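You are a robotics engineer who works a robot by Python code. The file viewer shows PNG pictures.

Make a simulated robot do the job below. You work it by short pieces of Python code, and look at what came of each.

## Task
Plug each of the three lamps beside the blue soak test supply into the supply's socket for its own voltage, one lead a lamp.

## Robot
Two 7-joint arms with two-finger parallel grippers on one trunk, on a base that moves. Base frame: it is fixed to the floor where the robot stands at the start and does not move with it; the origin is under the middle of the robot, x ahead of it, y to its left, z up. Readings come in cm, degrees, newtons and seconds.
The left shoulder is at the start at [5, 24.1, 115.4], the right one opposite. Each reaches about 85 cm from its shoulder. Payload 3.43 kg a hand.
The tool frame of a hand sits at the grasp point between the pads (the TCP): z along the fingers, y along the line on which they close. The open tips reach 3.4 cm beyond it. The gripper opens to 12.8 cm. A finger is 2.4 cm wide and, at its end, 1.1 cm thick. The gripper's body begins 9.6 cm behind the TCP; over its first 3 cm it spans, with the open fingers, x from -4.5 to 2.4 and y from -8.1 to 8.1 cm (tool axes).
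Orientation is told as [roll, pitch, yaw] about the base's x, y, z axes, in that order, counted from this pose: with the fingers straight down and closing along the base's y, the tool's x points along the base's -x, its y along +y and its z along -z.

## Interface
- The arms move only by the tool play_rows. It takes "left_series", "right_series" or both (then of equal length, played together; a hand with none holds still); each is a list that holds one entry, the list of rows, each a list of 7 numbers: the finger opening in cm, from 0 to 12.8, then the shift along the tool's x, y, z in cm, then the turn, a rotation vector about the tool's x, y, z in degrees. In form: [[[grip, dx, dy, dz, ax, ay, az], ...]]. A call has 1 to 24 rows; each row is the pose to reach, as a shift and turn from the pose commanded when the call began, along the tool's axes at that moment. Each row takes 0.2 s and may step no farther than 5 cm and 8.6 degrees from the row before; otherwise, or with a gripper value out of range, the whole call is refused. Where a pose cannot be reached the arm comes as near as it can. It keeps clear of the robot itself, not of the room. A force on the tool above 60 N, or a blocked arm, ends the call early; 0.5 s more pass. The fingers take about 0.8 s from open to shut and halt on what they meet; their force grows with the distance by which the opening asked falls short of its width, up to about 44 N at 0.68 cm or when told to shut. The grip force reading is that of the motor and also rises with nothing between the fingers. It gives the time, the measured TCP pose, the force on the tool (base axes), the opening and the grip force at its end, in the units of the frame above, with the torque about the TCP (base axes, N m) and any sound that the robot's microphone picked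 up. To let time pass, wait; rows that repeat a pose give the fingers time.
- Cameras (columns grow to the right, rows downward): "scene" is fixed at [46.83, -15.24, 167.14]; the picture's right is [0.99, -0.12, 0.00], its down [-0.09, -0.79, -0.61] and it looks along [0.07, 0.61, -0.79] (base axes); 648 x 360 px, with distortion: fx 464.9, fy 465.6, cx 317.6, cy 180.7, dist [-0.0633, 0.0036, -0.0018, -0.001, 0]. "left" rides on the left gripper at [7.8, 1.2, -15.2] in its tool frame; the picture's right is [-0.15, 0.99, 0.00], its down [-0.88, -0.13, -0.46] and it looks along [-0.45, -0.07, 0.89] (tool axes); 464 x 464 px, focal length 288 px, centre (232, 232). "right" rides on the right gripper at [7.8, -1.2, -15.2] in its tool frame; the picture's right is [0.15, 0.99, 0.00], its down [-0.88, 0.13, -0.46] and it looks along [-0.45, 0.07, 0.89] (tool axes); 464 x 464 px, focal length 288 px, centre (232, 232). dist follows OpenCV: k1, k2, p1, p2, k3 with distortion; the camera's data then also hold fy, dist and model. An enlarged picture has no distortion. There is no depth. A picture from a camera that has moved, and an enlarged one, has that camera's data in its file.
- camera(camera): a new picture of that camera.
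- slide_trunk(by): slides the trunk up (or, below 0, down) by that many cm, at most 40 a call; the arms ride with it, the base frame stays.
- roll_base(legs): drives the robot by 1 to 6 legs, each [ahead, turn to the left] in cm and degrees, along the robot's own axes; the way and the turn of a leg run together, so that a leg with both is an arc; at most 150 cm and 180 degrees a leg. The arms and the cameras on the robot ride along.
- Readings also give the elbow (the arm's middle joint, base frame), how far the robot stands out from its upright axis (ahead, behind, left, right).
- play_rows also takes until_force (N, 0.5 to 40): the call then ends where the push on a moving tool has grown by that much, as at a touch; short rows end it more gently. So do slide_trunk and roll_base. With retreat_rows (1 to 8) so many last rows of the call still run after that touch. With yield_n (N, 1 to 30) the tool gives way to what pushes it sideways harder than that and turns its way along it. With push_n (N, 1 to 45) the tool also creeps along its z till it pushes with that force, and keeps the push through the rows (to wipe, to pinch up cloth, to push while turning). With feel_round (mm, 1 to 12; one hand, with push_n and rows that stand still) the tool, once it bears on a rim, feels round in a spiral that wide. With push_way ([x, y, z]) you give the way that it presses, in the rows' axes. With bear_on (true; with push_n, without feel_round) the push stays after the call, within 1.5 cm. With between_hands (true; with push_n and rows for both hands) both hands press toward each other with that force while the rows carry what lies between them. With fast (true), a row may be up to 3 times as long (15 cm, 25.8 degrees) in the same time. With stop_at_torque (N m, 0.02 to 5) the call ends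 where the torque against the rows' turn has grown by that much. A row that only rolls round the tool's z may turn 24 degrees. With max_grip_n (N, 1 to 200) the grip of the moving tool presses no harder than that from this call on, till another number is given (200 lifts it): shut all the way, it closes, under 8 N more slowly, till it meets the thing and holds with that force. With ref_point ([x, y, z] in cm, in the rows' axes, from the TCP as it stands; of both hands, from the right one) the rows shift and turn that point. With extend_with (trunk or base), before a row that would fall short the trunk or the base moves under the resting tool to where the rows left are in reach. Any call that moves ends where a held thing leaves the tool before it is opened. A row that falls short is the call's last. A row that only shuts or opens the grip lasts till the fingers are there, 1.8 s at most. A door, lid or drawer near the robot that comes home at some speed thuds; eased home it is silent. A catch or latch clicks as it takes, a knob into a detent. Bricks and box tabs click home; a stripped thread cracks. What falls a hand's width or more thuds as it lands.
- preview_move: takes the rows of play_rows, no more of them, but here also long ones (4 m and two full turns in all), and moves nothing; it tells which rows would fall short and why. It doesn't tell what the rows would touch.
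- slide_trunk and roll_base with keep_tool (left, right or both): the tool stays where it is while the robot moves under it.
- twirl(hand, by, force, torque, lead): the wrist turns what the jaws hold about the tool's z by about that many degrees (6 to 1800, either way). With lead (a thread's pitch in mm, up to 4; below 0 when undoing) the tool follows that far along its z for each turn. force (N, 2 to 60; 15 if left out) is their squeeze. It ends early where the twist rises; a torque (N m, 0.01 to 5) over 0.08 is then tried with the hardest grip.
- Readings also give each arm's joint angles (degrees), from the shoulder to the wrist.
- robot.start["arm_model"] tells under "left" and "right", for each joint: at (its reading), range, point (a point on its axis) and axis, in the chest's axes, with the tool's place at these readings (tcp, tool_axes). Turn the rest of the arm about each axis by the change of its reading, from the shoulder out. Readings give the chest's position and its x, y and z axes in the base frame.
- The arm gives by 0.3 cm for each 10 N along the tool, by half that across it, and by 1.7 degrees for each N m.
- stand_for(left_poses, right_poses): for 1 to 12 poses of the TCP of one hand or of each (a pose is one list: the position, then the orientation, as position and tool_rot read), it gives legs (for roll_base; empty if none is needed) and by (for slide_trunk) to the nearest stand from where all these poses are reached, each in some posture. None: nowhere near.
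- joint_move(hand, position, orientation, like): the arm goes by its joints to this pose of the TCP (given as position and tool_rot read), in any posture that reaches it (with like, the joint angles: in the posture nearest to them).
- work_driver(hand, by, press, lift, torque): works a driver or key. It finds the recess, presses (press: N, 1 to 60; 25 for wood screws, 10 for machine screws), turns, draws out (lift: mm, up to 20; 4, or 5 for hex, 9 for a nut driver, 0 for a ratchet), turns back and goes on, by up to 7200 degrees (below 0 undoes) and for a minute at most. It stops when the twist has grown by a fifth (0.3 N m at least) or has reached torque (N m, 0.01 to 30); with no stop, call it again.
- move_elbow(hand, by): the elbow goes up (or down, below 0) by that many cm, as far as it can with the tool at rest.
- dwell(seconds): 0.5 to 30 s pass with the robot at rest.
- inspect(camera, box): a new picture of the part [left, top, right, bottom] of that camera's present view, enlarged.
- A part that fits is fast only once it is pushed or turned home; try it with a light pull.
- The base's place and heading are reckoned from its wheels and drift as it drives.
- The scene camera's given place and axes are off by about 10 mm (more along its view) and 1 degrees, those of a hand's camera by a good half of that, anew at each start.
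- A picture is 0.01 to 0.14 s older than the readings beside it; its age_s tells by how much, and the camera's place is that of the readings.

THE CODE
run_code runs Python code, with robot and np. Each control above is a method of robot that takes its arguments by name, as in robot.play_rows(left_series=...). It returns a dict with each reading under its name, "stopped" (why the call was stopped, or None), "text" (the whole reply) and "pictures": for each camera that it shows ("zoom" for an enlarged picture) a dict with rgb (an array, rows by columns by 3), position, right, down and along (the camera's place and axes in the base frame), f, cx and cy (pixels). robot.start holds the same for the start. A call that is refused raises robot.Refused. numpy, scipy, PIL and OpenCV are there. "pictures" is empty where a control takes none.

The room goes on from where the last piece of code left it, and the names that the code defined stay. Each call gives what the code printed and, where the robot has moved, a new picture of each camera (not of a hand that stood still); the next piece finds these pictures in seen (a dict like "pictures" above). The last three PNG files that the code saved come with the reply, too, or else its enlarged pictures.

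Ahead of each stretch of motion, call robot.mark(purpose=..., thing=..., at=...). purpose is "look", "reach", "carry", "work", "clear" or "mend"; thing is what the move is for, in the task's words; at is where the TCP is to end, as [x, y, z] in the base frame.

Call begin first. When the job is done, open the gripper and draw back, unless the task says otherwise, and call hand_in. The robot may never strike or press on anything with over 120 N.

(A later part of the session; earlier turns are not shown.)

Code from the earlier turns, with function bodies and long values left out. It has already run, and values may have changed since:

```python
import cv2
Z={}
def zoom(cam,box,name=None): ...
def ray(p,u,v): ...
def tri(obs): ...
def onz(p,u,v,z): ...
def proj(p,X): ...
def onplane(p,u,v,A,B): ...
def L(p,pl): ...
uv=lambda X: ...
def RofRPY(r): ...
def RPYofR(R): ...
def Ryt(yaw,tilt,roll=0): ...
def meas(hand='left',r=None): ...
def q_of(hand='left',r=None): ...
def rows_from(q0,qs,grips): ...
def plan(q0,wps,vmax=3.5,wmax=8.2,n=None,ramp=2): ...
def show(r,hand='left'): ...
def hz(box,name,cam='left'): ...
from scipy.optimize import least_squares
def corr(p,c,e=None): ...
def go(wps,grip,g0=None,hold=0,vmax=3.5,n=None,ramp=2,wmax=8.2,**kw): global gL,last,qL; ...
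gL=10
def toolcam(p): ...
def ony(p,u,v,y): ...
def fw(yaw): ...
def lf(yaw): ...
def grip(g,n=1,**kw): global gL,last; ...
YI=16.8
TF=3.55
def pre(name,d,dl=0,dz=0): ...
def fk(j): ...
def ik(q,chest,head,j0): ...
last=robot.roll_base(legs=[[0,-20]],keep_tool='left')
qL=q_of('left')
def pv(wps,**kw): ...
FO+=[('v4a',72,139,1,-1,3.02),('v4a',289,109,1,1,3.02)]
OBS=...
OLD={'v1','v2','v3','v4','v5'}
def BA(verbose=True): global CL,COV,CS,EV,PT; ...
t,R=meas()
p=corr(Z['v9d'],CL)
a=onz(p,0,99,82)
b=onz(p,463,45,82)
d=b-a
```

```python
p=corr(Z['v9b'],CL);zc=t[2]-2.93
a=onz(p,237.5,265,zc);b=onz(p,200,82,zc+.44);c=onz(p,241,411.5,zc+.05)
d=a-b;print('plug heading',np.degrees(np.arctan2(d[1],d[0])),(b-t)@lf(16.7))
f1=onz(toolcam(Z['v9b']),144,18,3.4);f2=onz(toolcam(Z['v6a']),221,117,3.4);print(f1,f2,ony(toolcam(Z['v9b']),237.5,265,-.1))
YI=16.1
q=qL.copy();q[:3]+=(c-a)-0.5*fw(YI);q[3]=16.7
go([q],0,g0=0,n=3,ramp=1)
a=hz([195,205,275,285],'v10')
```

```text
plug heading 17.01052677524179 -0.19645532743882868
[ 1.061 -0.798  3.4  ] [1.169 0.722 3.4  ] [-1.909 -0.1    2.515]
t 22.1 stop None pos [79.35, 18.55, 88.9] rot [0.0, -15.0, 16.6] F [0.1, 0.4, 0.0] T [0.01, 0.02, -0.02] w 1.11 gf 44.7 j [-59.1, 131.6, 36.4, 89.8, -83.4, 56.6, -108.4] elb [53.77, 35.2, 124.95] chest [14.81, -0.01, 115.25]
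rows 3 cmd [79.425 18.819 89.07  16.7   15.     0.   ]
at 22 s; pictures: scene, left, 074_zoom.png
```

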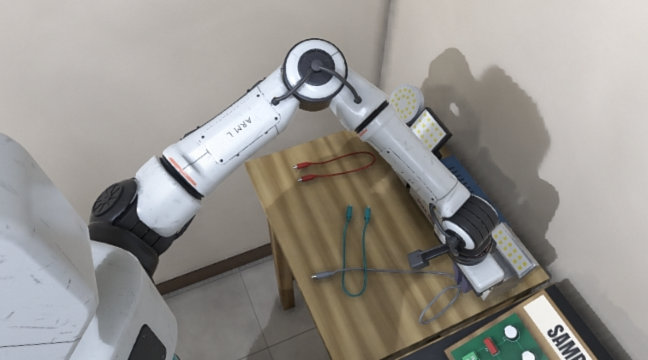

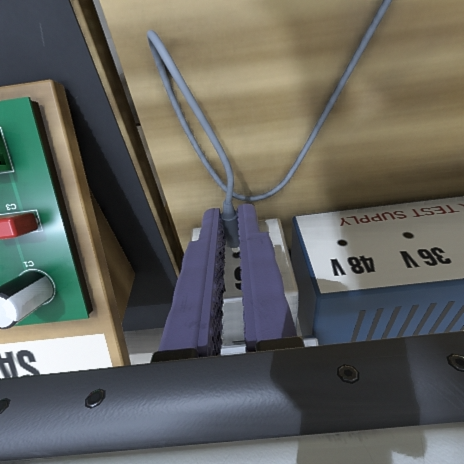

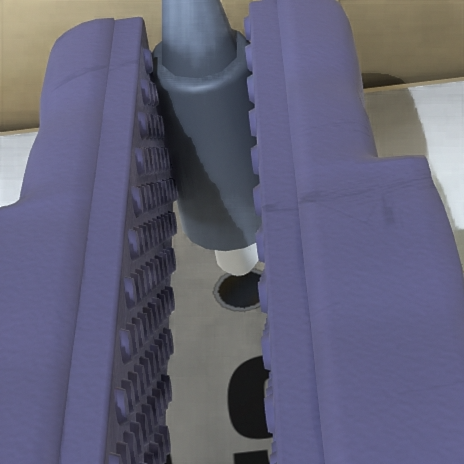

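```python
def sockc(p,X=None,uvp=None,rad=None):
    im=cv2.cvtColor(np.array(p['rgb']).astype(np.uint8),cv2.COLOR_RGB2GRAY).astype(float)
    c=corr(p,CL)
    if uvp is None: uvp=proj(c,X)
    rad=rad or int(p['f']*0.75/np.linalg.norm(X-c['position']))
    u0,v0=int(uvp[0])-rad,int(uvp[1])-rad
    if u0<0 or v0<0 or u0+2*rad>464 or v0+2*rad>464: return None
    w=im[v0:v0+2*rad,u0:u0+2*rad];lo,hi=np.percentile(w,3),np.median(w)
    n,lab,stt,cen=cv2.connectedComponentsWithStats((w<lo+.35*(hi-lo)).astype(np.uint8))
    k=1+np.argmax(stt[1:,4]);return cen[k]+[u0,v0]
c=hz([325,195,425,295],'v10b')
for n in ('S48','S36'):
    u=sockc(c,PT[n]);print(n,u,proj(corr(c,CL),PT[n]));OBS.append(('v10','v10b',n,*u))
OBS.append(('v10','v10','L36',241.5,290.5))
BA(False);print(EV['v10'],EV['v9'],PT['L36'],PT['gA'],EV['v5'])
t,R=meas();p=corr(Z['v10'],CL);zc=t[2]-2.93
a=onz(p,237.5,265,zc);c=onz(p,241.5,290.5,zc);print((c-a)@fw(YI),(c-a)@lf(YI))
ca=np.array(last['chest axes']);print('fk z now',(ca.T@fk(np.array(last['left_joint angles']))[0]+last['chest position']),'at grasp',fk(np.array([-58.2, 139.0, 29.3, 99.0, -58.2, 64.0, 28.3]))[0][2]+115.49,'v9',fk(np.array([-56.6, 129.9, 35.1, 96.3, -86.6, 56.9, -103.5]))[0][2]+115.25)
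```

```text
S48 [ 80.19  221.743] [ 82.481 230.516]
S36 [385.81  186.888] [386.98  194.512]
[ 0.073  0.051  0.01  -0.001 -0.046  0.022] [-0.069 -0.    -0.013  0.042  0.052 -0.012] [83.1   19.661 86.128] [51.826 31.26  82.728] [ 0.012 -0.021 -0.044 -0.014 -0.026  0.013]
0.48356607128089235 -0.003117644580144506
fk z now [79.528 18.528 88.945] at grasp 85.65820335193094 v9 88.85182173186192
at 22 s; pictures: 076_zoom.png
```

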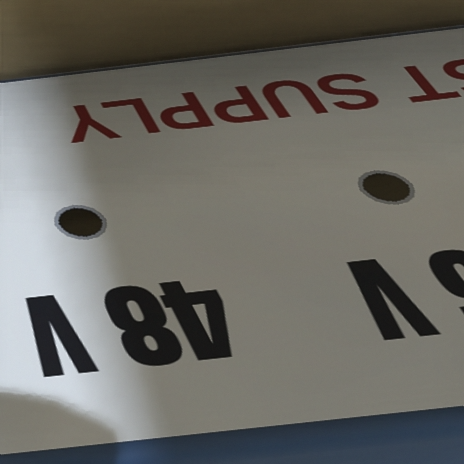

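```python
q0=qL.copy();p_pre=meas()[0]
q1=q0.copy();q1[:3]+=0.25*fw(YI)+[0,0,.1]
q2=q0.copy();q2[:3]+=1.55*fw(YI)+[0,0,.1]
robot.mark(purpose='work',thing='grey plug into the 36 V lamp',at=[float(x) for x in q2[:3]])
go([q1,q2],0,g0=0,n=10,ramp=0,until_force=6)
d=meas()[0]-p_pre;print('adv',d@fw(YI),d@lf(YI),d[2])
a=hz([195,205,275,285],'v11')
```

```text
t 24.2 stop stopped in row 8 (left hand): the force on the tool changed by as much as was asked; the commanded pose now lies on the row's line, as far along as the tool got pos [80.15, 18.87, 89.08] rot [-0.2, -14.5, 16.9] F [-1.2, -0.2, 0.1] T [-0.02, 0.0, 0.01] w 1.11 gf 44.3 j [-60.1, 132.0, 37.0, 87.1, -81.6, 56.9, -111.1] elb [54.04, 35.0, 124.73] chest [14.81, -0.01, 115.25]
rows 10 cmd [80.15 18.87 89.08 16.9  14.5  -0.2 ]
adv 0.8573640123828472 0.08559760668852519 0.1799999999999926
at 24 s; pictures: scene, left, 078_zoom.png
```

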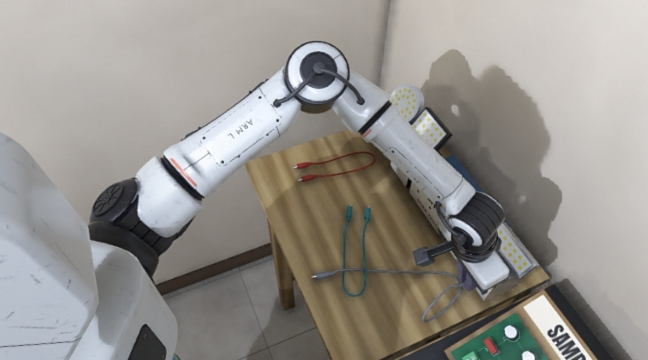

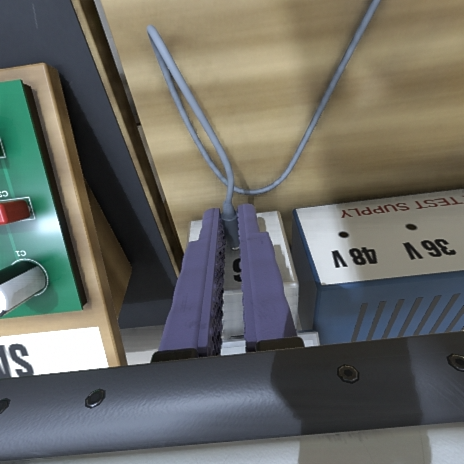

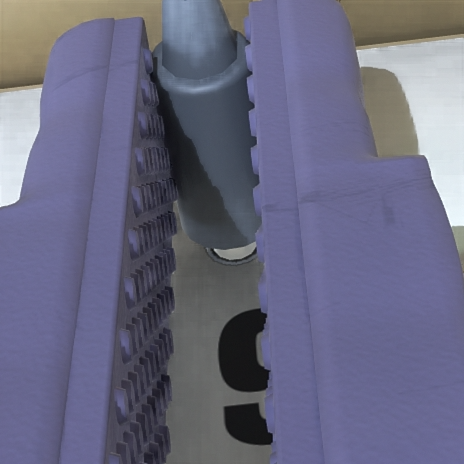

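```python
def axial(ds,g=None,**kw):
    global last,qL,gL
    t,R=meas();ax=R.T@fw(YI);g=gL if g is None else g
    last=robot.play_rows(left_series=[[[g]+[float(x) for x in ax*d]+[0,0,0] for d in ds]],**kw);gL=g
    qL=q_of('left');show(last)
    d=meas()[0]-p_pre;print('adv',round(d@fw(YI),2),round(d@lf(YI),2),round(d[2],2),'Fax',round(np.array(last['left_force'])@fw(YI),1))
    for l in last['text'].split('\n'):
        if not any(l.startswith(k) for k in ('clock','left_','right_','trunk','robot x','stands','chest','left joints')): print('  >',l)
axial([.2,.4,.6,.8,1.0,1.0,1.0],until_force=25)
a=hz([195,205,275,285],'v12')
```

```text
t 25.9 stop None pos [80.66, 18.96, 89.04] rot [0.1, -14.0, 16.6] F [-9.5, -2.2, -1.8] T [-0.06, 0.32, 0.0] w 1.11 gf 43.8 j [-61.0, 132.6, 37.5, 84.9, -80.1, 57.3, -113.1] elb [54.3, 34.58, 124.5] chest [14.75, -0.02, 115.25]
adv 1.37 0.03 0.14 Fax -9.7
  > heard: snap
at 26 s; pictures: scene, left, 081_zoom.png
```

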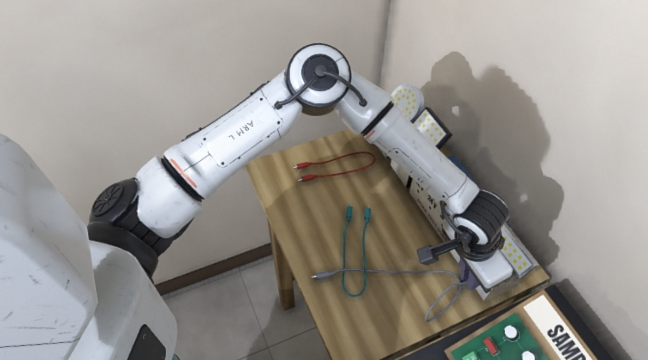

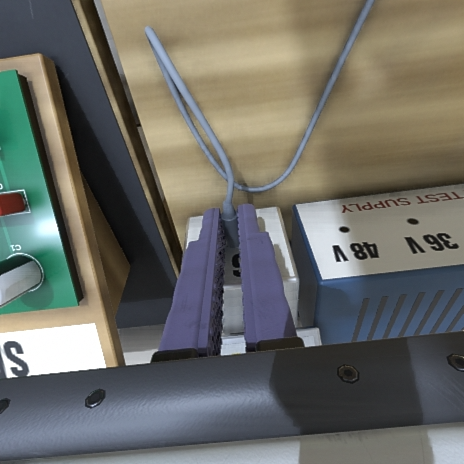

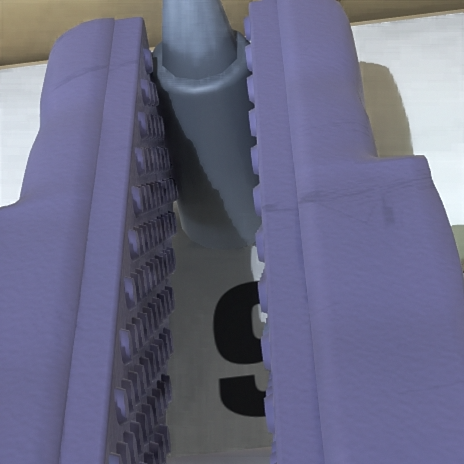

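```python
axial([-.4,-.63,-.63,-.63])
```

```text
t 26.7 stop None pos [80.62, 18.96, 89.0] rot [0.0, -14.8, 16.6] F [1.8, -0.1, -3.2] T [-0.02, 0.03, -0.05] w 1.11 gf 44.4 j [-60.3, 132.3, 36.8, 86.4, -81.5, 56.6, -111.6] elb [53.97, 34.8, 124.62] chest [14.77, 0.15, 115.34]
adv 1.33 0.04 0.1 Fax 1.7
at 27 s; pictures: scene
```

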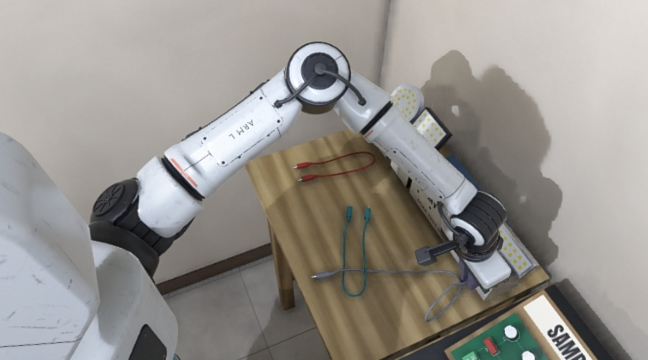

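```python
c=zoom('scene',[300,252,372,300],'s_gB')
```

```text
at 27 s; pictures: 085_zoom.png
```

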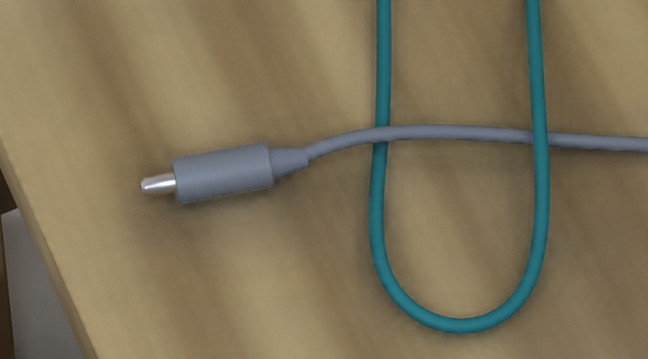

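```python
ZP=82.73
def head(p,tipuv,rearuv,z=ZP):
    a=onz(p,*tipuv,z);b=onz(p,*rearuv,z);d=a-b;y=np.degrees(np.arctan2(d[1],d[0]));y=y+360 if y<-90 else y
    print('tip',a,'len',round(np.linalg.norm(d),2),'yaw',round(y,1));return a,y
tip,yaw=head(corr(Z['s_gB'],CS),(140,186),(308,157))
g=tip-3.5*fw(yaw)
up=qL.copy();up[:3]+=-1.5*fw(YI)+[0,0,5];up[4:]=[15,0]
robot.mark(purpose='clear',thing='grey plug in the 36 V lamp',at=[float(x) for x in up[:3]])
grip(2.6);qL=q_of()
W=[up,[68,21,96,90,15,0],[g[0]+2,g[1],93,165,15,0]]
pv(W,ramp=1)
```

```text
tip [51.522 25.726 82.73 ] len 4.6 yaw 183.0
t 27.6 stop None pos [80.47, 19.19, 89.09] rot [0.0, -14.8, 16.6] F [-0.3, -0.4, 0.3] T [0.04, -0.01, -0.06] w 2.57 gf 0.1 j [-60.1, 132.1, 36.8, 86.6, -81.6, 56.7, -111.5] elb [53.81, 34.96, 124.73] chest [14.72, 0.15, 115.34]
21 every row is in reach
at 28 s; pictures: scene, left
```

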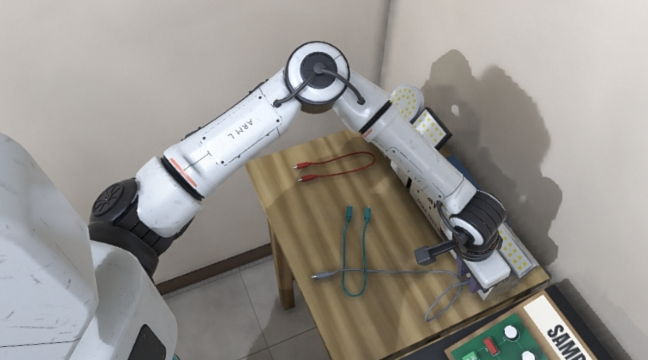

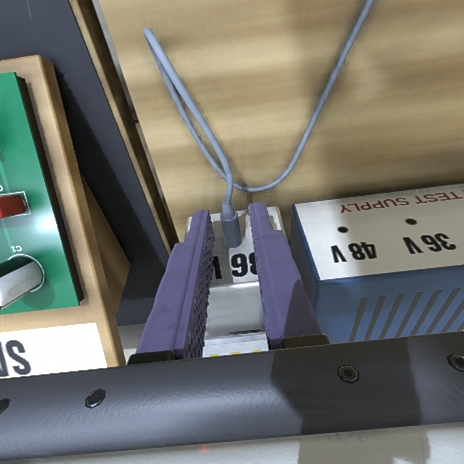

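```python
robot.mark(purpose='reach',thing='grey lead, second plug',at=[float(g[0]),float(g[1]),85.7])
W=[up,[67,21.5,96.5,95,15,0],[g[0]+1,g[1],92,170,15,0],[g[0],g[1],87.6,yaw,15,0]]
if pv(W,ramp=1,wmax=8.4):
    go(W,3.0,ramp=1,wmax=8.4)
    a=hz([190,170,290,270],'v13')
```

```text
23 every row is in reach
t 32.7 stop None pos [54.93, 25.8, 87.69] rot [-0.2, -15.0, -177.0] F [-0.7, 0.0, 1.1] T [0.0, -0.02, 0.04] w 2.91 gf 0.2 j [-23.0, 113.8, -0.4, 119.9, -68.2, 67.3, 49.7] elb [43.69, 45.11, 126.03] chest [14.73, 0.1, 115.21]
rows 23 cmd [ 55.017  25.907  87.6   182.963  15.      0.   ]
at 33 s; pictures: scene, left, 091_zoom.png
```

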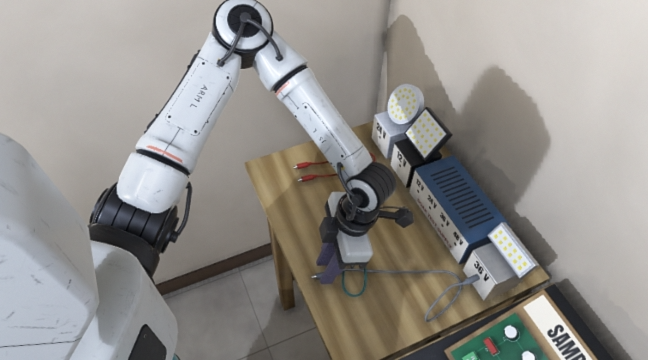

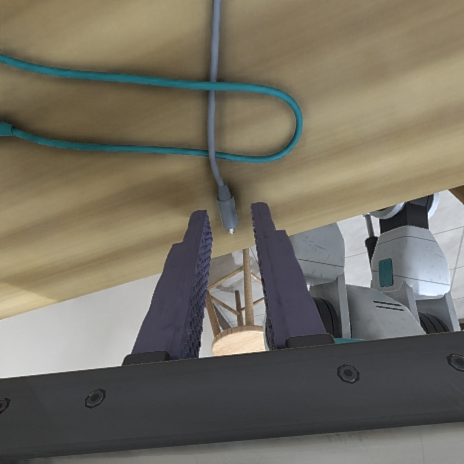

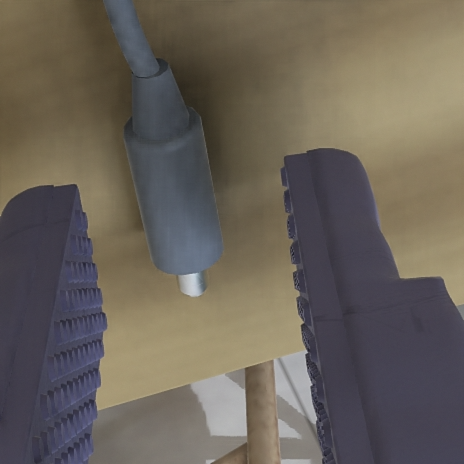

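```python
def descend(pn,tipuv,rearuv,op=None):
    global tG
    tip,yaw=head(corr(Z[pn],CL),tipuv,rearuv)
    m=q_of();tgt=tip-3.5*fw(yaw)+0.15*lf(yaw);tgt[2]=85.68
    q=qL.copy();q[:3]+=tgt-m[:3];q[3]+=yaw-m[3];print('corr',q-qL)
    go([q],op or gL,n=5,ramp=1,until_force=4)
descend('v13',(193,289),(148,68))
grip(0);tG=meas()[0]
a=hz([195,205,275,285],'v14')
```

```text
tip [51.566 25.824 82.73 ] len 4.52 yaw 183.9
corr [ 0.138  0.112 -2.01   0.891  0.     0.   ]
t 34.1 stop None pos [55.29, 25.77, 85.6] rot [-0.2, -15.0, -175.8] F [1.3, 0.7, 1.4] T [0.03, -0.14, 0.04] w 2.9 gf 0.0 j [-28.4, 113.6, 1.3, 118.5, -69.8, 64.4, 50.2] elb [44.85, 44.67, 125.2] chest [14.73, 0.11, 115.21]
rows 5 cmd [ 55.155  26.019  85.59  183.854  15.      0.   ]
t 34.9 stop None pos [55.26, 25.75, 85.6] rot [-0.1, -15.0, -175.8] F [0.5, 0.9, 0.7] T [0.0, 0.01, 0.03] w 1.11 gf 44.1 j [-28.3, 113.5, 1.3, 118.6, -69.8, 64.3, 50.3] elb [44.85, 44.67, 125.2] chest [14.73, 0.1, 115.21]
at 35 s; pictures: scene, left, 095_zoom.png
```

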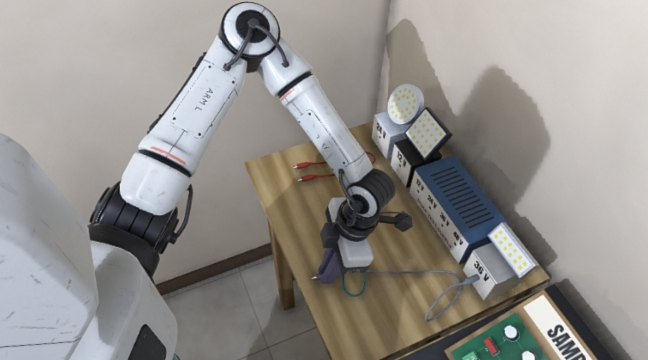

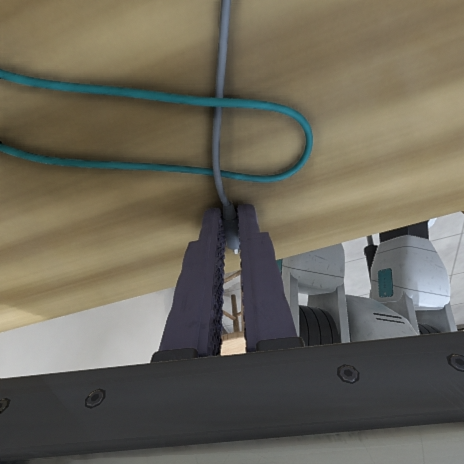

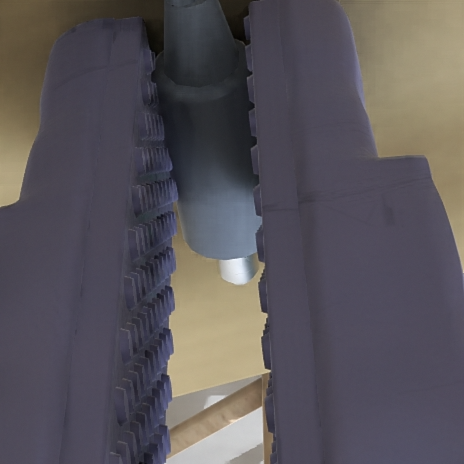

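```python
YI=16.1
def pre(name,d,dz=0):
    X=PT[name]-(TF+d)*fw(YI)+0.15*lf(YI);return np.array([X[0],X[1],tG[2]+3.35+dz,YI,15,0])
def off(): 
    o=qL-q_of();o[3:]=0;return o*0.5
robot.mark(purpose='carry',thing='grey lead, plug for the 36 V socket of the supply',at=[float(x) for x in pre('S36',-0.9)[:3]])
W=[[56,26,90,174,15,0],[62,28.5,93.5,105,15,0],[69,29.3,91.5,48,15,0],pre('S36',1.0)+off()]
if pv(W,ramp=1):
    go(W,0,g0=0,ramp=1)
    a=hz([195,205,275,285],'v15')
```

```text
22 every row is in reach
t 39.9 stop None pos [75.23, 30.69, 88.94] rot [-0.2, -15.3, 16.0] F [0.4, 0.9, 0.1] T [-0.03, 0.01, 0.01] w 1.11 gf 43.9 j [-37.9, 112.7, 16.9, 100.0, -89.7, 56.4, -119.0] elb [46.26, 44.19, 123.71] chest [14.73, 0.1, 115.18]
rows 22 cmd [75.157 30.92  88.945 16.1   15.     0.   ]
at 40 s; pictures: scene, left, 099_zoom.png
```

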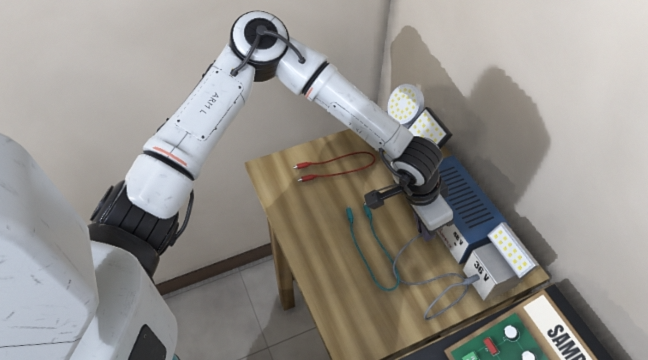

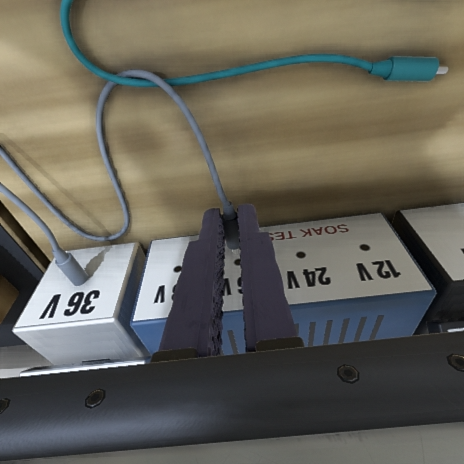

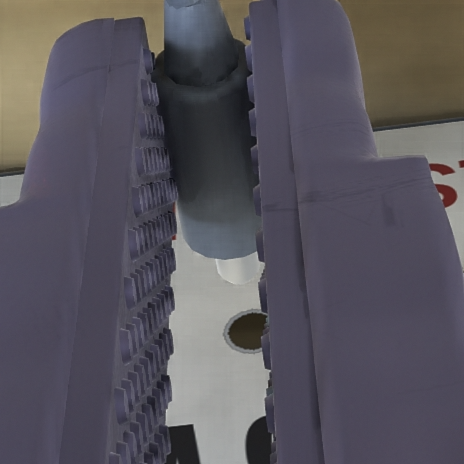

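```python
def extra():
    for l in last['text'].split('\n'):
        if not any(l.startswith(k) for k in ('clock','left_','right_','trunk','robot x','stands','chest','left joints')): print('  >',l)
def aim(pn,tipuv,sockuv):
    t,R=Z[pn]['tcp'];p=corr(Z[pn],CL);zc=t[2]-(tG[2]-ZP)
    dz=(tG[2]+3.35-t[2])*0.8
    a=onz(p,*tipuv,zc);c=onz(p,*sockuv,zc+dz);d=c-a
    print('pin f',round((a-t)@fw(YI),2),'gap',round(d@fw(YI),2),'lat',round(d@lf(YI),2),'dz',round(dz,2),'sock',c);return d
def insert(d,over=0.45):
    global last,qL,p_pre,qS
    p_pre=meas()[0];gap=d@fw(YI);side=d-gap*fw(YI)
    ss=[gap*.45,gap-.25,gap-.05]+list(gap+np.linspace(.15,.88+over,7))+[gap+.88+over]*2
    qs=[np.r_[qL[:3]+side+s*fw(YI),qL[3:]] for s in ss]
    qS=np.r_[qL[:3]+side+(gap+.88)*fw(YI),qL[3:]]
    last=robot.play_rows(left_series=[rows_from(qL,qs,[0]*len(qs))],until_force=18)
    qL=qs[-1].copy() if not last['stopped'] else q_of();show(last);extra()
    e=meas()[0]-p_pre;print('depth',round(e@fw(YI)-gap,2),'Fax',round(np.array(last['left_force'])@fw(YI),1))
d=aim('v15',(239,274),(251,331))
robot.mark(purpose='work',thing='grey plug into the 36 V socket of the supply',at=[float(x) for x in pre('S36',-0.8)[:3]])
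insert(d)
a=hz([195,205,275,285],'v16')
```

```text
pin f 3.6 gap 1.12 lat 0.02 dz 0.01 sock [79.782 31.91  86.078]
t 42.4 stop None pos [77.1, 31.29, 88.92] rot [0.0, -14.3, 15.8] F [-9.0, -3.5, 2.0] T [-0.09, 0.26, -0.06] w 1.11 gf 43.9 j [-42.9, 115.7, 19.8, 93.3, -84.2, 55.5, -124.3] elb [47.56, 42.91, 124.31] chest [14.66, -0.08, 115.25]
  > heard: snap
depth 0.85 Fax -9.6
at 42 s; pictures: scene, left, 102_zoom.png
```

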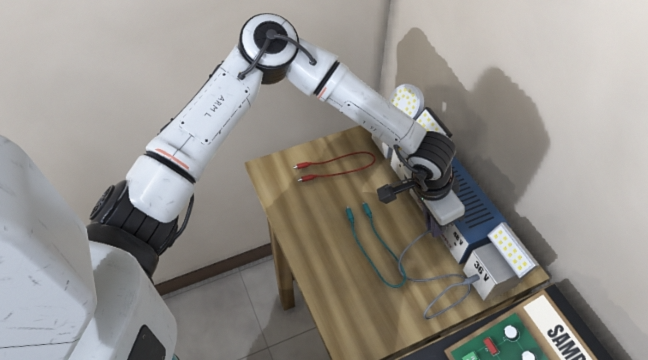

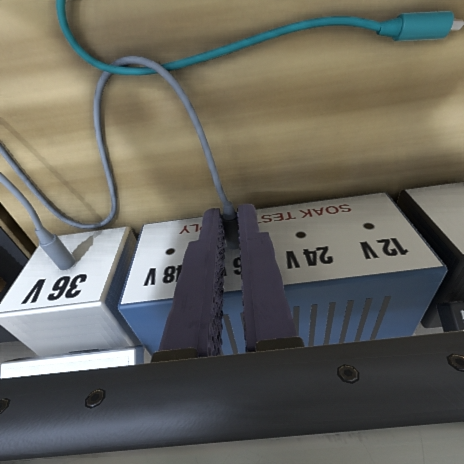

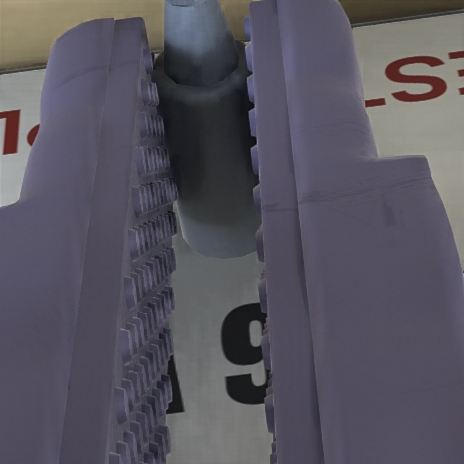

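```python
def pull():
    global last,qL
    t0=meas()[0];F=-np.array(last['left_force'])@fw(YI);s=F/19+0.16
    qs=[np.r_[qL[:3]-k*s*fw(YI),qL[3:]] for k in (.65,1,1,1)]
    last=robot.play_rows(left_series=[rows_from(qL,qs,[0]*4)]);qL=qs[-1].copy();show(last);extra()
    print('moved',round((meas()[0]-t0)@fw(YI),2),'Fax',round(np.array(last['left_force'])@fw(YI),1))
pull()
c=zoom('scene',[325,192,397,240],'s_t2')
c=zoom('scene',[400,200,560,330])
```

```text
t 43.3 stop None pos [77.12, 31.18, 88.95] rot [-0.1, -15.4, 15.8] F [3.5, -0.4, -1.3] T [-0.06, -0.01, -0.05] w 1.11 gf 43.9 j [-41.6, 115.0, 18.9, 95.0, -86.3, 55.0, -122.7] elb [47.28, 43.48, 124.23] chest [14.72, 0.06, 115.17]
moved -0.01 Fax 3.3
at 43 s; pictures: scene, 105_zoom.png, 106_zoom.png
```

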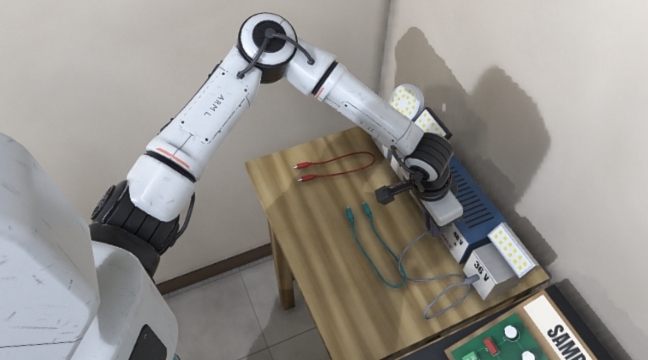

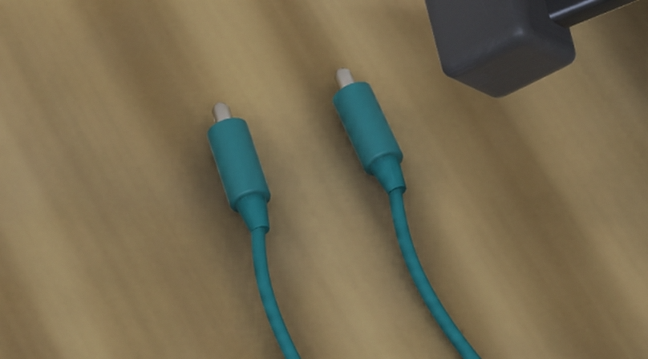

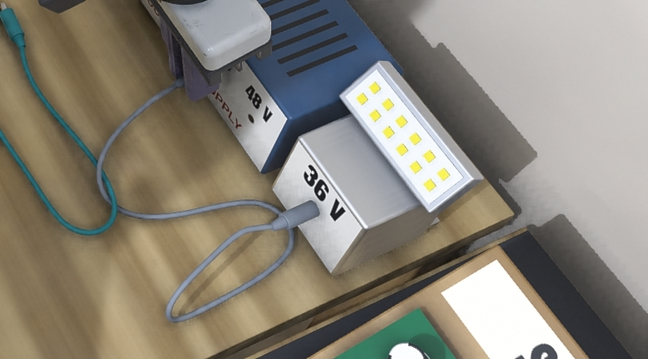

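```python
tip,yaw=head(corr(Z['s_t2'],CS),(341,71),(397,190))
head(corr(Z['s_t2'],CS),(218,105),(260,230))
def hover(tip,yaw):
    g=tip-3.5*fw(yaw)+.15*lf(yaw);return np.array([g[0],g[1],87.6,yaw,15,0])
def release(thing,op=2.5):
    up=qL.copy();up[:3]+=-1.2*fw(YI)+[0,0,4];up[4:]=[15,0]
    robot.mark(purpose='clear',thing=thing,at=[float(x) for x in up[:3]])
    grip(op);return up
h=hover(tip,yaw)
up=release('grey plug in the 36 V socket')
robot.mark(purpose='reach',thing='teal lead, first plug',at=[float(h[0]),float(h[1]),85.7])
W=[up,[70.5,34.5,94,58,15,0],h+[.4,-.3,3.3,-10,0,0],h]
if pv(W,ramp=1):
    go(W,2.8,ramp=1)
    a=hz([190,170,290,270],'v17')
```

```text
tip [65.346 42.398 82.73 ] len 4.46 yaw 100.2
tip [61.492 41.674 82.73 ] len 4.51 yaw 95.6
t 44.5 stop None pos [77.03, 31.25, 89.01] rot [-0.1, -15.4, 15.8] F [0.2, -0.9, -0.1] T [0.01, -0.02, 0.03] w 2.49 gf 0.0 j [-41.6, 114.9, 18.8, 95.1, -86.3, 55.0, -122.7] elb [47.45, 43.13, 124.22] chest [14.71, 0.06, 115.21]
13 every row is in reach
t 47.7 stop None pos [65.78, 38.65, 87.57] rot [-0.3, -15.2, 100.2] F [0.2, -0.1, 0.1] T [-0.02, -0.01, 0.02] w 2.77 gf 0.2 j [-24.3, 105.9, 3.4, 103.4, -90.9, 77.0, -40.7] elb [43.03, 47.02, 122.51] chest [14.71, 0.06, 115.25]
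rows 13 cmd [ 65.818  38.927  87.6   100.199  15.      0.   ]
at 48 s; pictures: scene, left, 111_zoom.png
```

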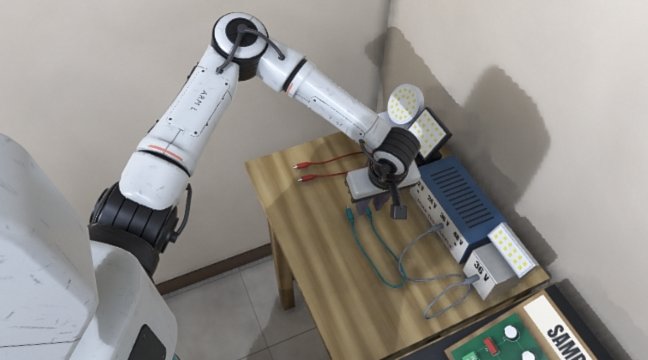

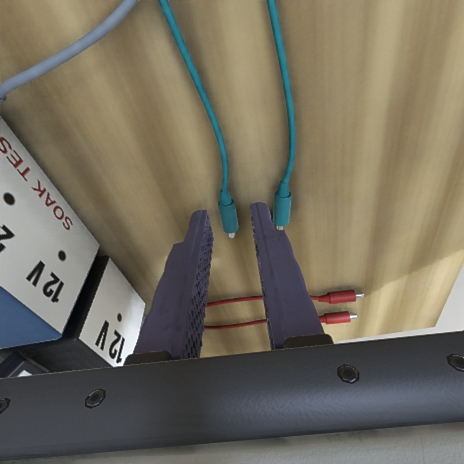

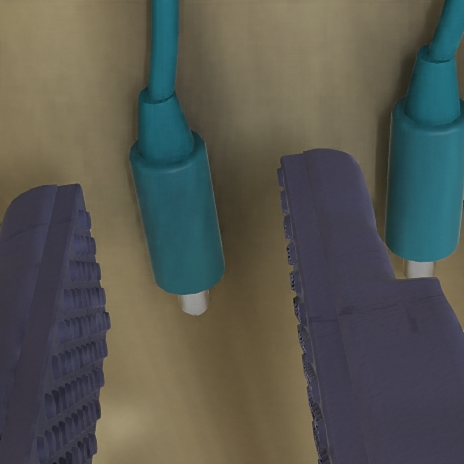

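```python
descend('v17',(195,307),(157,97))
grip(0);tG=meas()[0]
a=hz([195,205,275,285],'v18')
```

```text
tip [65.483 42.321 82.73 ] len 4.41 yaw 99.9
corr [ 0.16   0.198 -1.89  -0.25   0.     0.   ]
t 49.0 stop None pos [65.86, 38.87, 85.83] rot [-0.2, -15.3, 100.3] F [0.0, -0.4, 0.0] T [0.02, -0.01, -0.01] w 2.77 gf 0.0 j [-30.0, 106.5, 5.3, 102.1, -91.2, 73.5, -40.3] elb [43.92, 46.35, 121.71] chest [14.71, 0.06, 115.25]
rows 5 cmd [65.978 39.125 85.71  99.948 15.     0.   ]
t 49.7 stop None pos [65.86, 38.87, 85.83] rot [-0.3, -15.3, 100.3] F [-0.1, 0.1, 0.2] T [-0.02, -0.01, -0.02] w 1.08 gf 44.0 j [-29.9, 106.5, 5.3, 102.1, -91.3, 73.5, -40.3] elb [43.92, 46.35, 121.71] chest [14.71, 0.06, 115.25]
at 50 s; pictures: scene, left, 115_zoom.png
```

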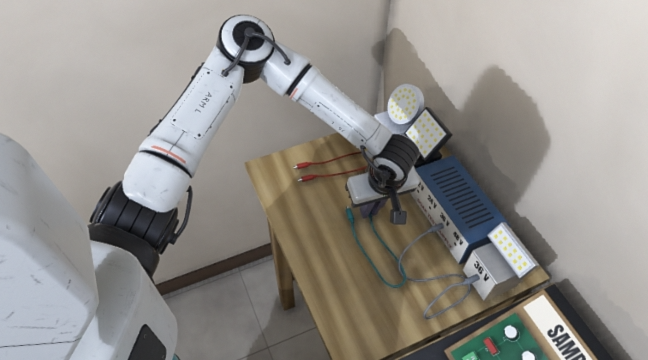

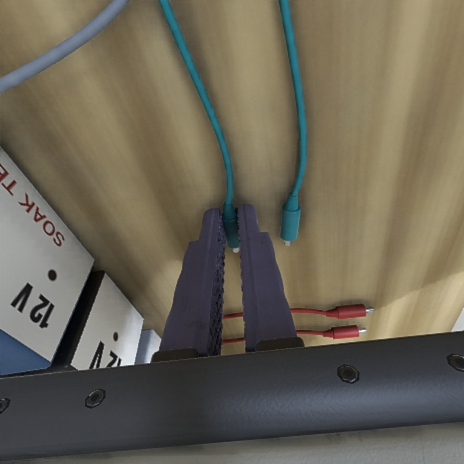

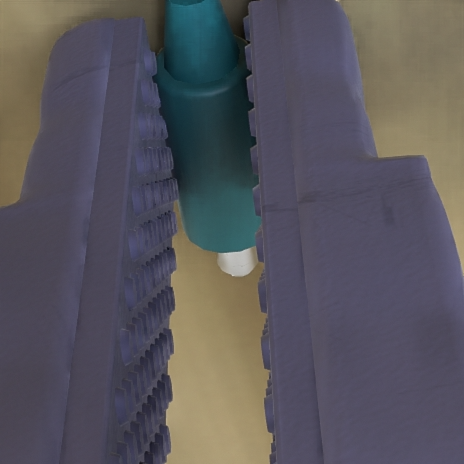

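```python
def fkz(): return fk(np.array(last['left_joint angles']))[0][2]+115.23
print(fkz(),fk(np.array([-28.3, 113.5, 1.3, 118.6, -69.8, 64.3, 50.3]))[0][2]+115.23,fk(np.array([-37.9, 112.7, 16.9, 100.0, -89.7, 56.4, -119.0]))[0][2]+115.23)
tG[2]=(tG[2]+fkz())/2
robot.mark(purpose='carry',thing='teal lead, plug for the 12 V socket of the supply',at=[float(x) for x in pre('S12',-0.9)[:3]])
W=[[66.3,39.1,88.8,90,15,0],[69.5,39.5,90.3,45,15,0],pre('S12',1.0)+off()]
if pv(W,ramp=1):
    go(W,0,g0=0,ramp=1)
    a=hz([195,205,275,285],'v19');print(fkz())
```

```text
85.69300371405647 85.53678780557365 88.9375578267406
12 every row is in reach
t 52.5 stop None pos [72.67, 40.04, 89.03] rot [0.3, -15.3, 16.1] F [-0.1, 0.6, -0.2] T [0.02, -0.02, 0.02] w 1.08 gf 44.1 j [2.0, 101.4, -18.8, 99.1, -92.8, 61.1, -133.1] elb [40.16, 49.02, 120.59] chest [14.72, 0.07, 115.25]
rows 12 cmd [72.629 40.165 89.052 16.1   15.     0.   ]
89.02136826003178
at 52 s; pictures: scene, left, 119_zoom.png
```

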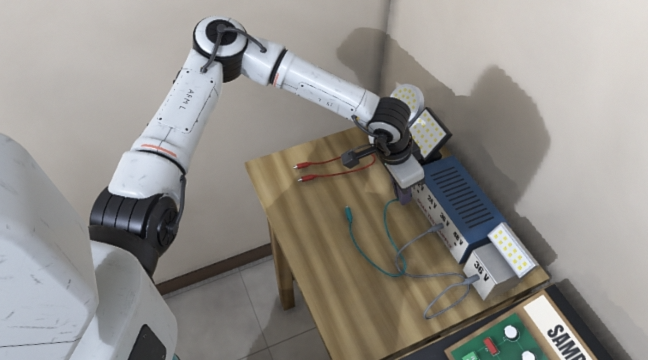

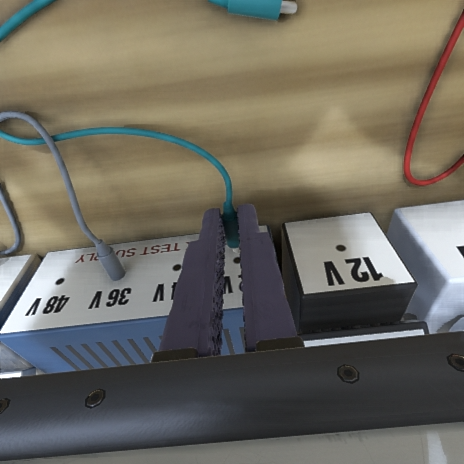

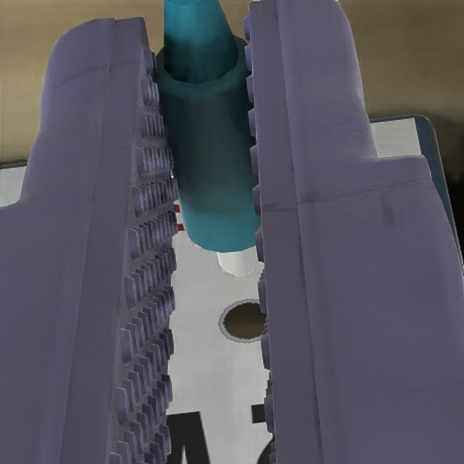

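```python
d=aim('v19',(238,266),(246.5,320.5))
robot.mark(purpose='work',thing='teal plug into the 12 V socket of the supply',at=[float(x) for x in pre('S12',-0.9)[:3]])
insert(d)
if 'snap' in last['text']: pull()
a=hz([195,205,275,285],'v20')
c=zoom('scene',[325,192,397,240],'s_t1')
```

```text
pin f 3.49 gap 0.99 lat -0.01 dz 0.07 sock [77.033 41.088 86.064]
t 55.0 stop None pos [74.43, 40.41, 89.16] rot [0.0, -14.5, 16.2] F [-9.8, -2.6, 2.4] T [-0.08, 0.23, 0.0] w 1.08 gf 43.8 j [-14.3, 96.5, 2.3, 93.1, -94.3, 67.0, -136.9] elb [41.21, 48.96, 118.12] chest [14.69, 0.05, 115.23]
  > heard: snap
depth 0.8 Fax -10.1
t 55.9 stop None pos [74.21, 40.46, 89.18] rot [0.0, -15.4, 16.2] F [2.9, 2.2, -1.6] T [0.01, -0.02, 0.0] w 1.08 gf 44.0 j [-8.2, 98.2, -5.5, 94.7, -94.0, 64.4, -135.6] elb [40.81, 48.99, 119.08] chest [14.78, 0.14, 115.19]
moved -0.2 Fax 3.4
at 56 s; pictures: scene, left, 123_zoom.png, 124_zoom.png
```

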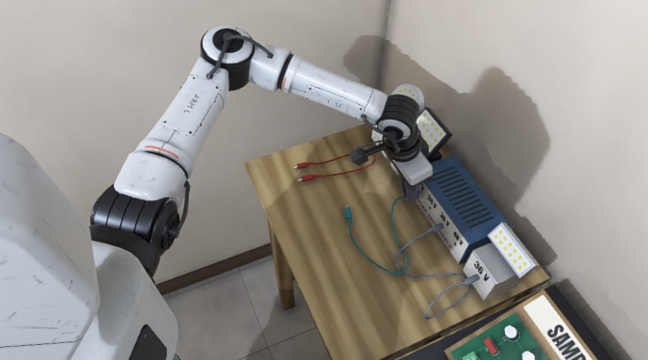

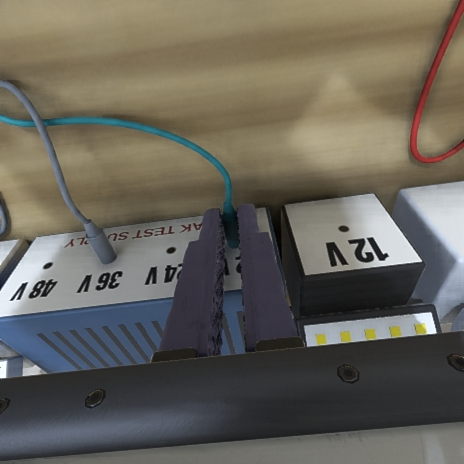

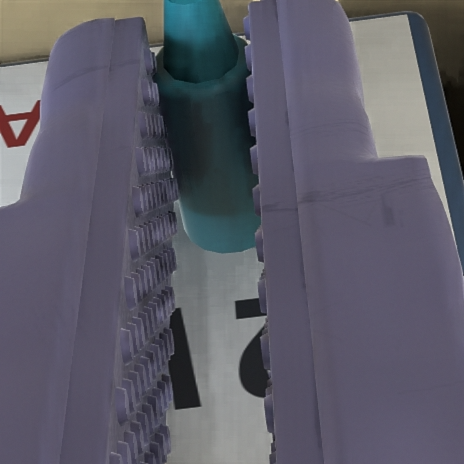

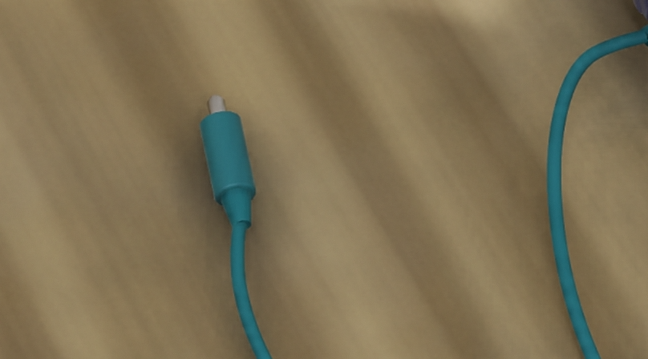

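```python
a=hz([300,185,400,285],'v20b');u=sockc(a,PT['L12']);print(u,onz(corr(a,CL),*u,86.1))
tip,yaw=head(corr(Z['s_t1'],CS),(215,98),(240,225))
h=hover(tip,yaw)
up=release('teal plug in the 12 V socket')
robot.mark(purpose='reach',thing='teal lead, second plug',at=[float(h[0]),float(h[1]),85.7])
W=[up,[67,39,93.7,55,15,0],h+[.4,0,3.3,-10,0,0],h]
if pv(W,ramp=1):
    go(W,2.9,ramp=1)
    a=hz([190,170,290,270],'v21')
```

```text
[202.403 203.001] [74.921 48.794 86.1  ]
tip [61.448 41.935 82.73 ] len 4.5 yaw 89.3
t 56.7 stop None pos [74.26, 40.36, 89.08] rot [0.0, -15.4, 16.1] F [0.2, 0.4, 0.8] T [-0.05, 0.02, 0.0] w 2.48 gf 0.1 j [-7.7, 98.2, -6.2, 95.0, -94.0, 64.2, -135.4] elb [40.81, 48.99, 119.08] chest [14.74, 0.11, 115.19]
12 every row is in reach
t 59.6 stop None pos [61.21, 38.18, 87.58] rot [0.0, -15.1, 89.8] F [-0.2, 1.0, 0.6] T [0.0, 0.01, 0.02] w 2.76 gf 0.1 j [-1.3, 109.7, -22.5, 116.5, -93.5, 70.8, -44.4] elb [39.94, 48.0, 125.0] chest [14.74, 0.11, 115.19]
rows 12 cmd [61.254 38.437 87.6   89.295 15.     0.   ]
at 60 s; pictures: scene, left, 126_zoom.png, 130_zoom.png
```

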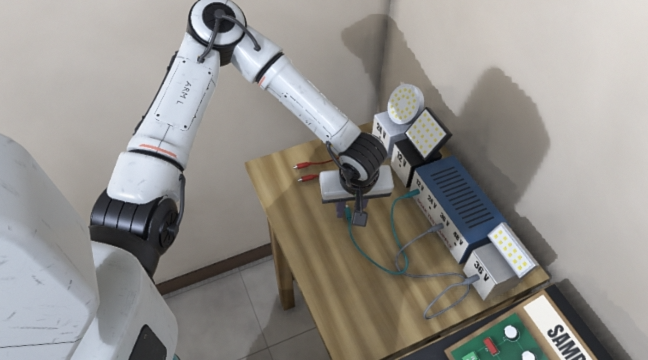

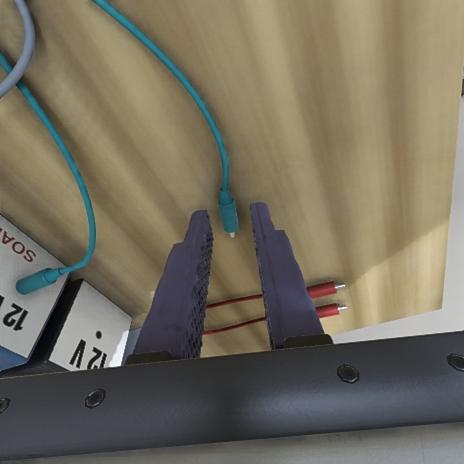

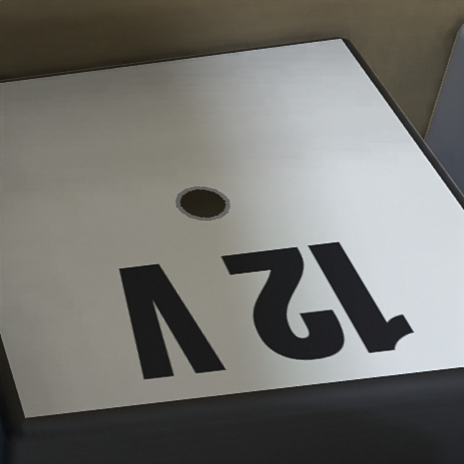

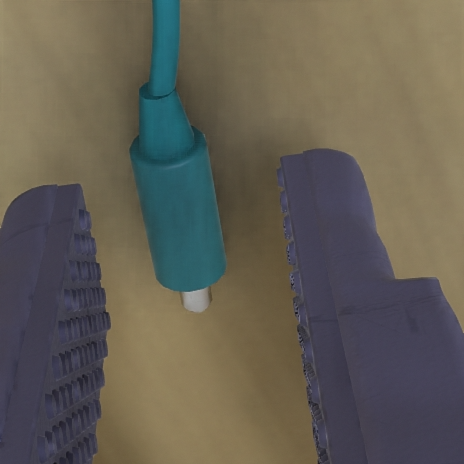

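```python
a=hz([0,245,80,325],'v21b')
p=corr(Z['v20b'],CL)
for (u1,v1,u2,v2,z) in [(0,83,341,39,82.3),(25,417,463,367,89.6)]:
    d=onz(p,u2,v2,z)-onz(p,u1,v1,z);print('L12 heading',np.degrees(np.arctan2(d[1],d[0]))-90)
descend('v21',(197.5,304),(158,93))
grip(0);tG=meas()[0];print(fkz());tG[2]=(tG[2]+fkz())/2
a=hz([195,205,275,285],'v22')
```

```text
L12 heading 15.840014903477751
L12 heading 15.735947535383161
tip [61.58  41.768 82.73 ] len 4.41 yaw 89.8
corr [ 0.21   0.088 -1.9    0.03   0.     0.   ]
t 60.9 stop None pos [61.42, 38.35, 85.66] rot [-0.1, -15.1, 89.5] F [-0.4, 0.1, -0.3] T [-0.01, 0.0, -0.01] w 2.76 gf 0.0 j [-4.0, 106.9, -21.6, 115.3, -96.6, 70.3, -43.8] elb [40.36, 48.1, 123.21] chest [14.74, 0.11, 115.19]
rows 5 cmd [61.464 38.525 85.7   89.325 15.     0.   ]
t 61.7 stop None pos [61.43, 38.35, 85.66] rot [-0.2, -15.0, 89.5] F [1.0, -0.4, 0.9] T [0.0, -0.01, -0.05] w 1.05 gf 44.3 j [-4.0, 106.9, -21.7, 115.3, -96.6, 70.3, -43.8] elb [40.36, 48.1, 123.21] chest [14.74, 0.11, 115.19]
85.72304248158333
at 62 s; pictures: scene, left, 132_zoom.png, 135_zoom.png
```

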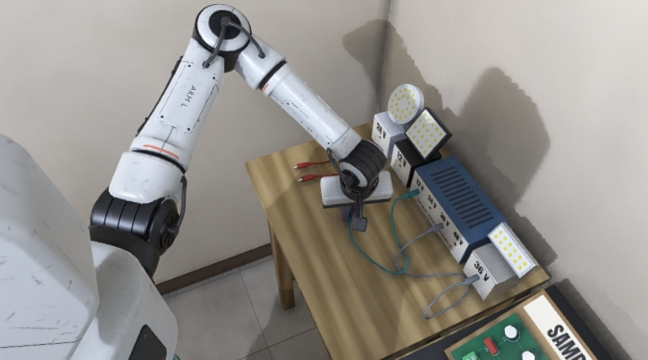

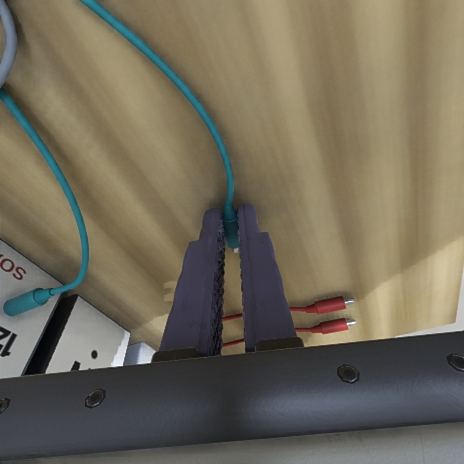

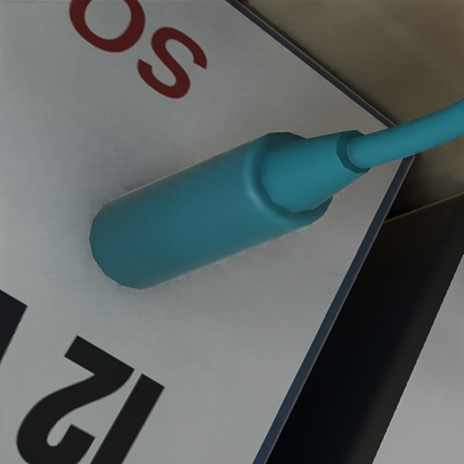

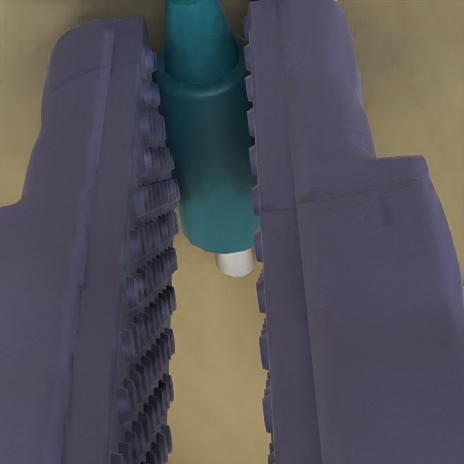

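```python
robot.mark(purpose='carry',thing='teal lead, plug for the 12 V lamp',at=[float(x) for x in pre('L12',-0.9)[:3]])
W=[[61.9,39.4,88.6,81,15,0],[66.5,45,90.3,42,15,0],pre('L12',1.0)+off()]
if pv(W,ramp=1):
    go(W,0,g0=0,ramp=1)
    a=hz([195,205,275,285],'v23');print(fkz());extra()
```

```text
10 every row is in reach
t 64.2 stop None pos [70.33, 47.55, 89.15] rot [-0.1, -15.5, 16.0] F [0.0, -1.0, 0.1] T [0.04, 0.01, 0.01] w 1.05 gf 43.9 j [16.8, 109.1, -42.9, 94.5, -80.9, 51.2, -148.1] elb [37.19, 48.93, 124.14] chest [14.74, 0.11, 115.19]
rows 10 cmd [70.421 47.756 89.062 16.1   15.     0.   ]
89.12956966426538
at 64 s; pictures: scene, left, 139_zoom.png
```

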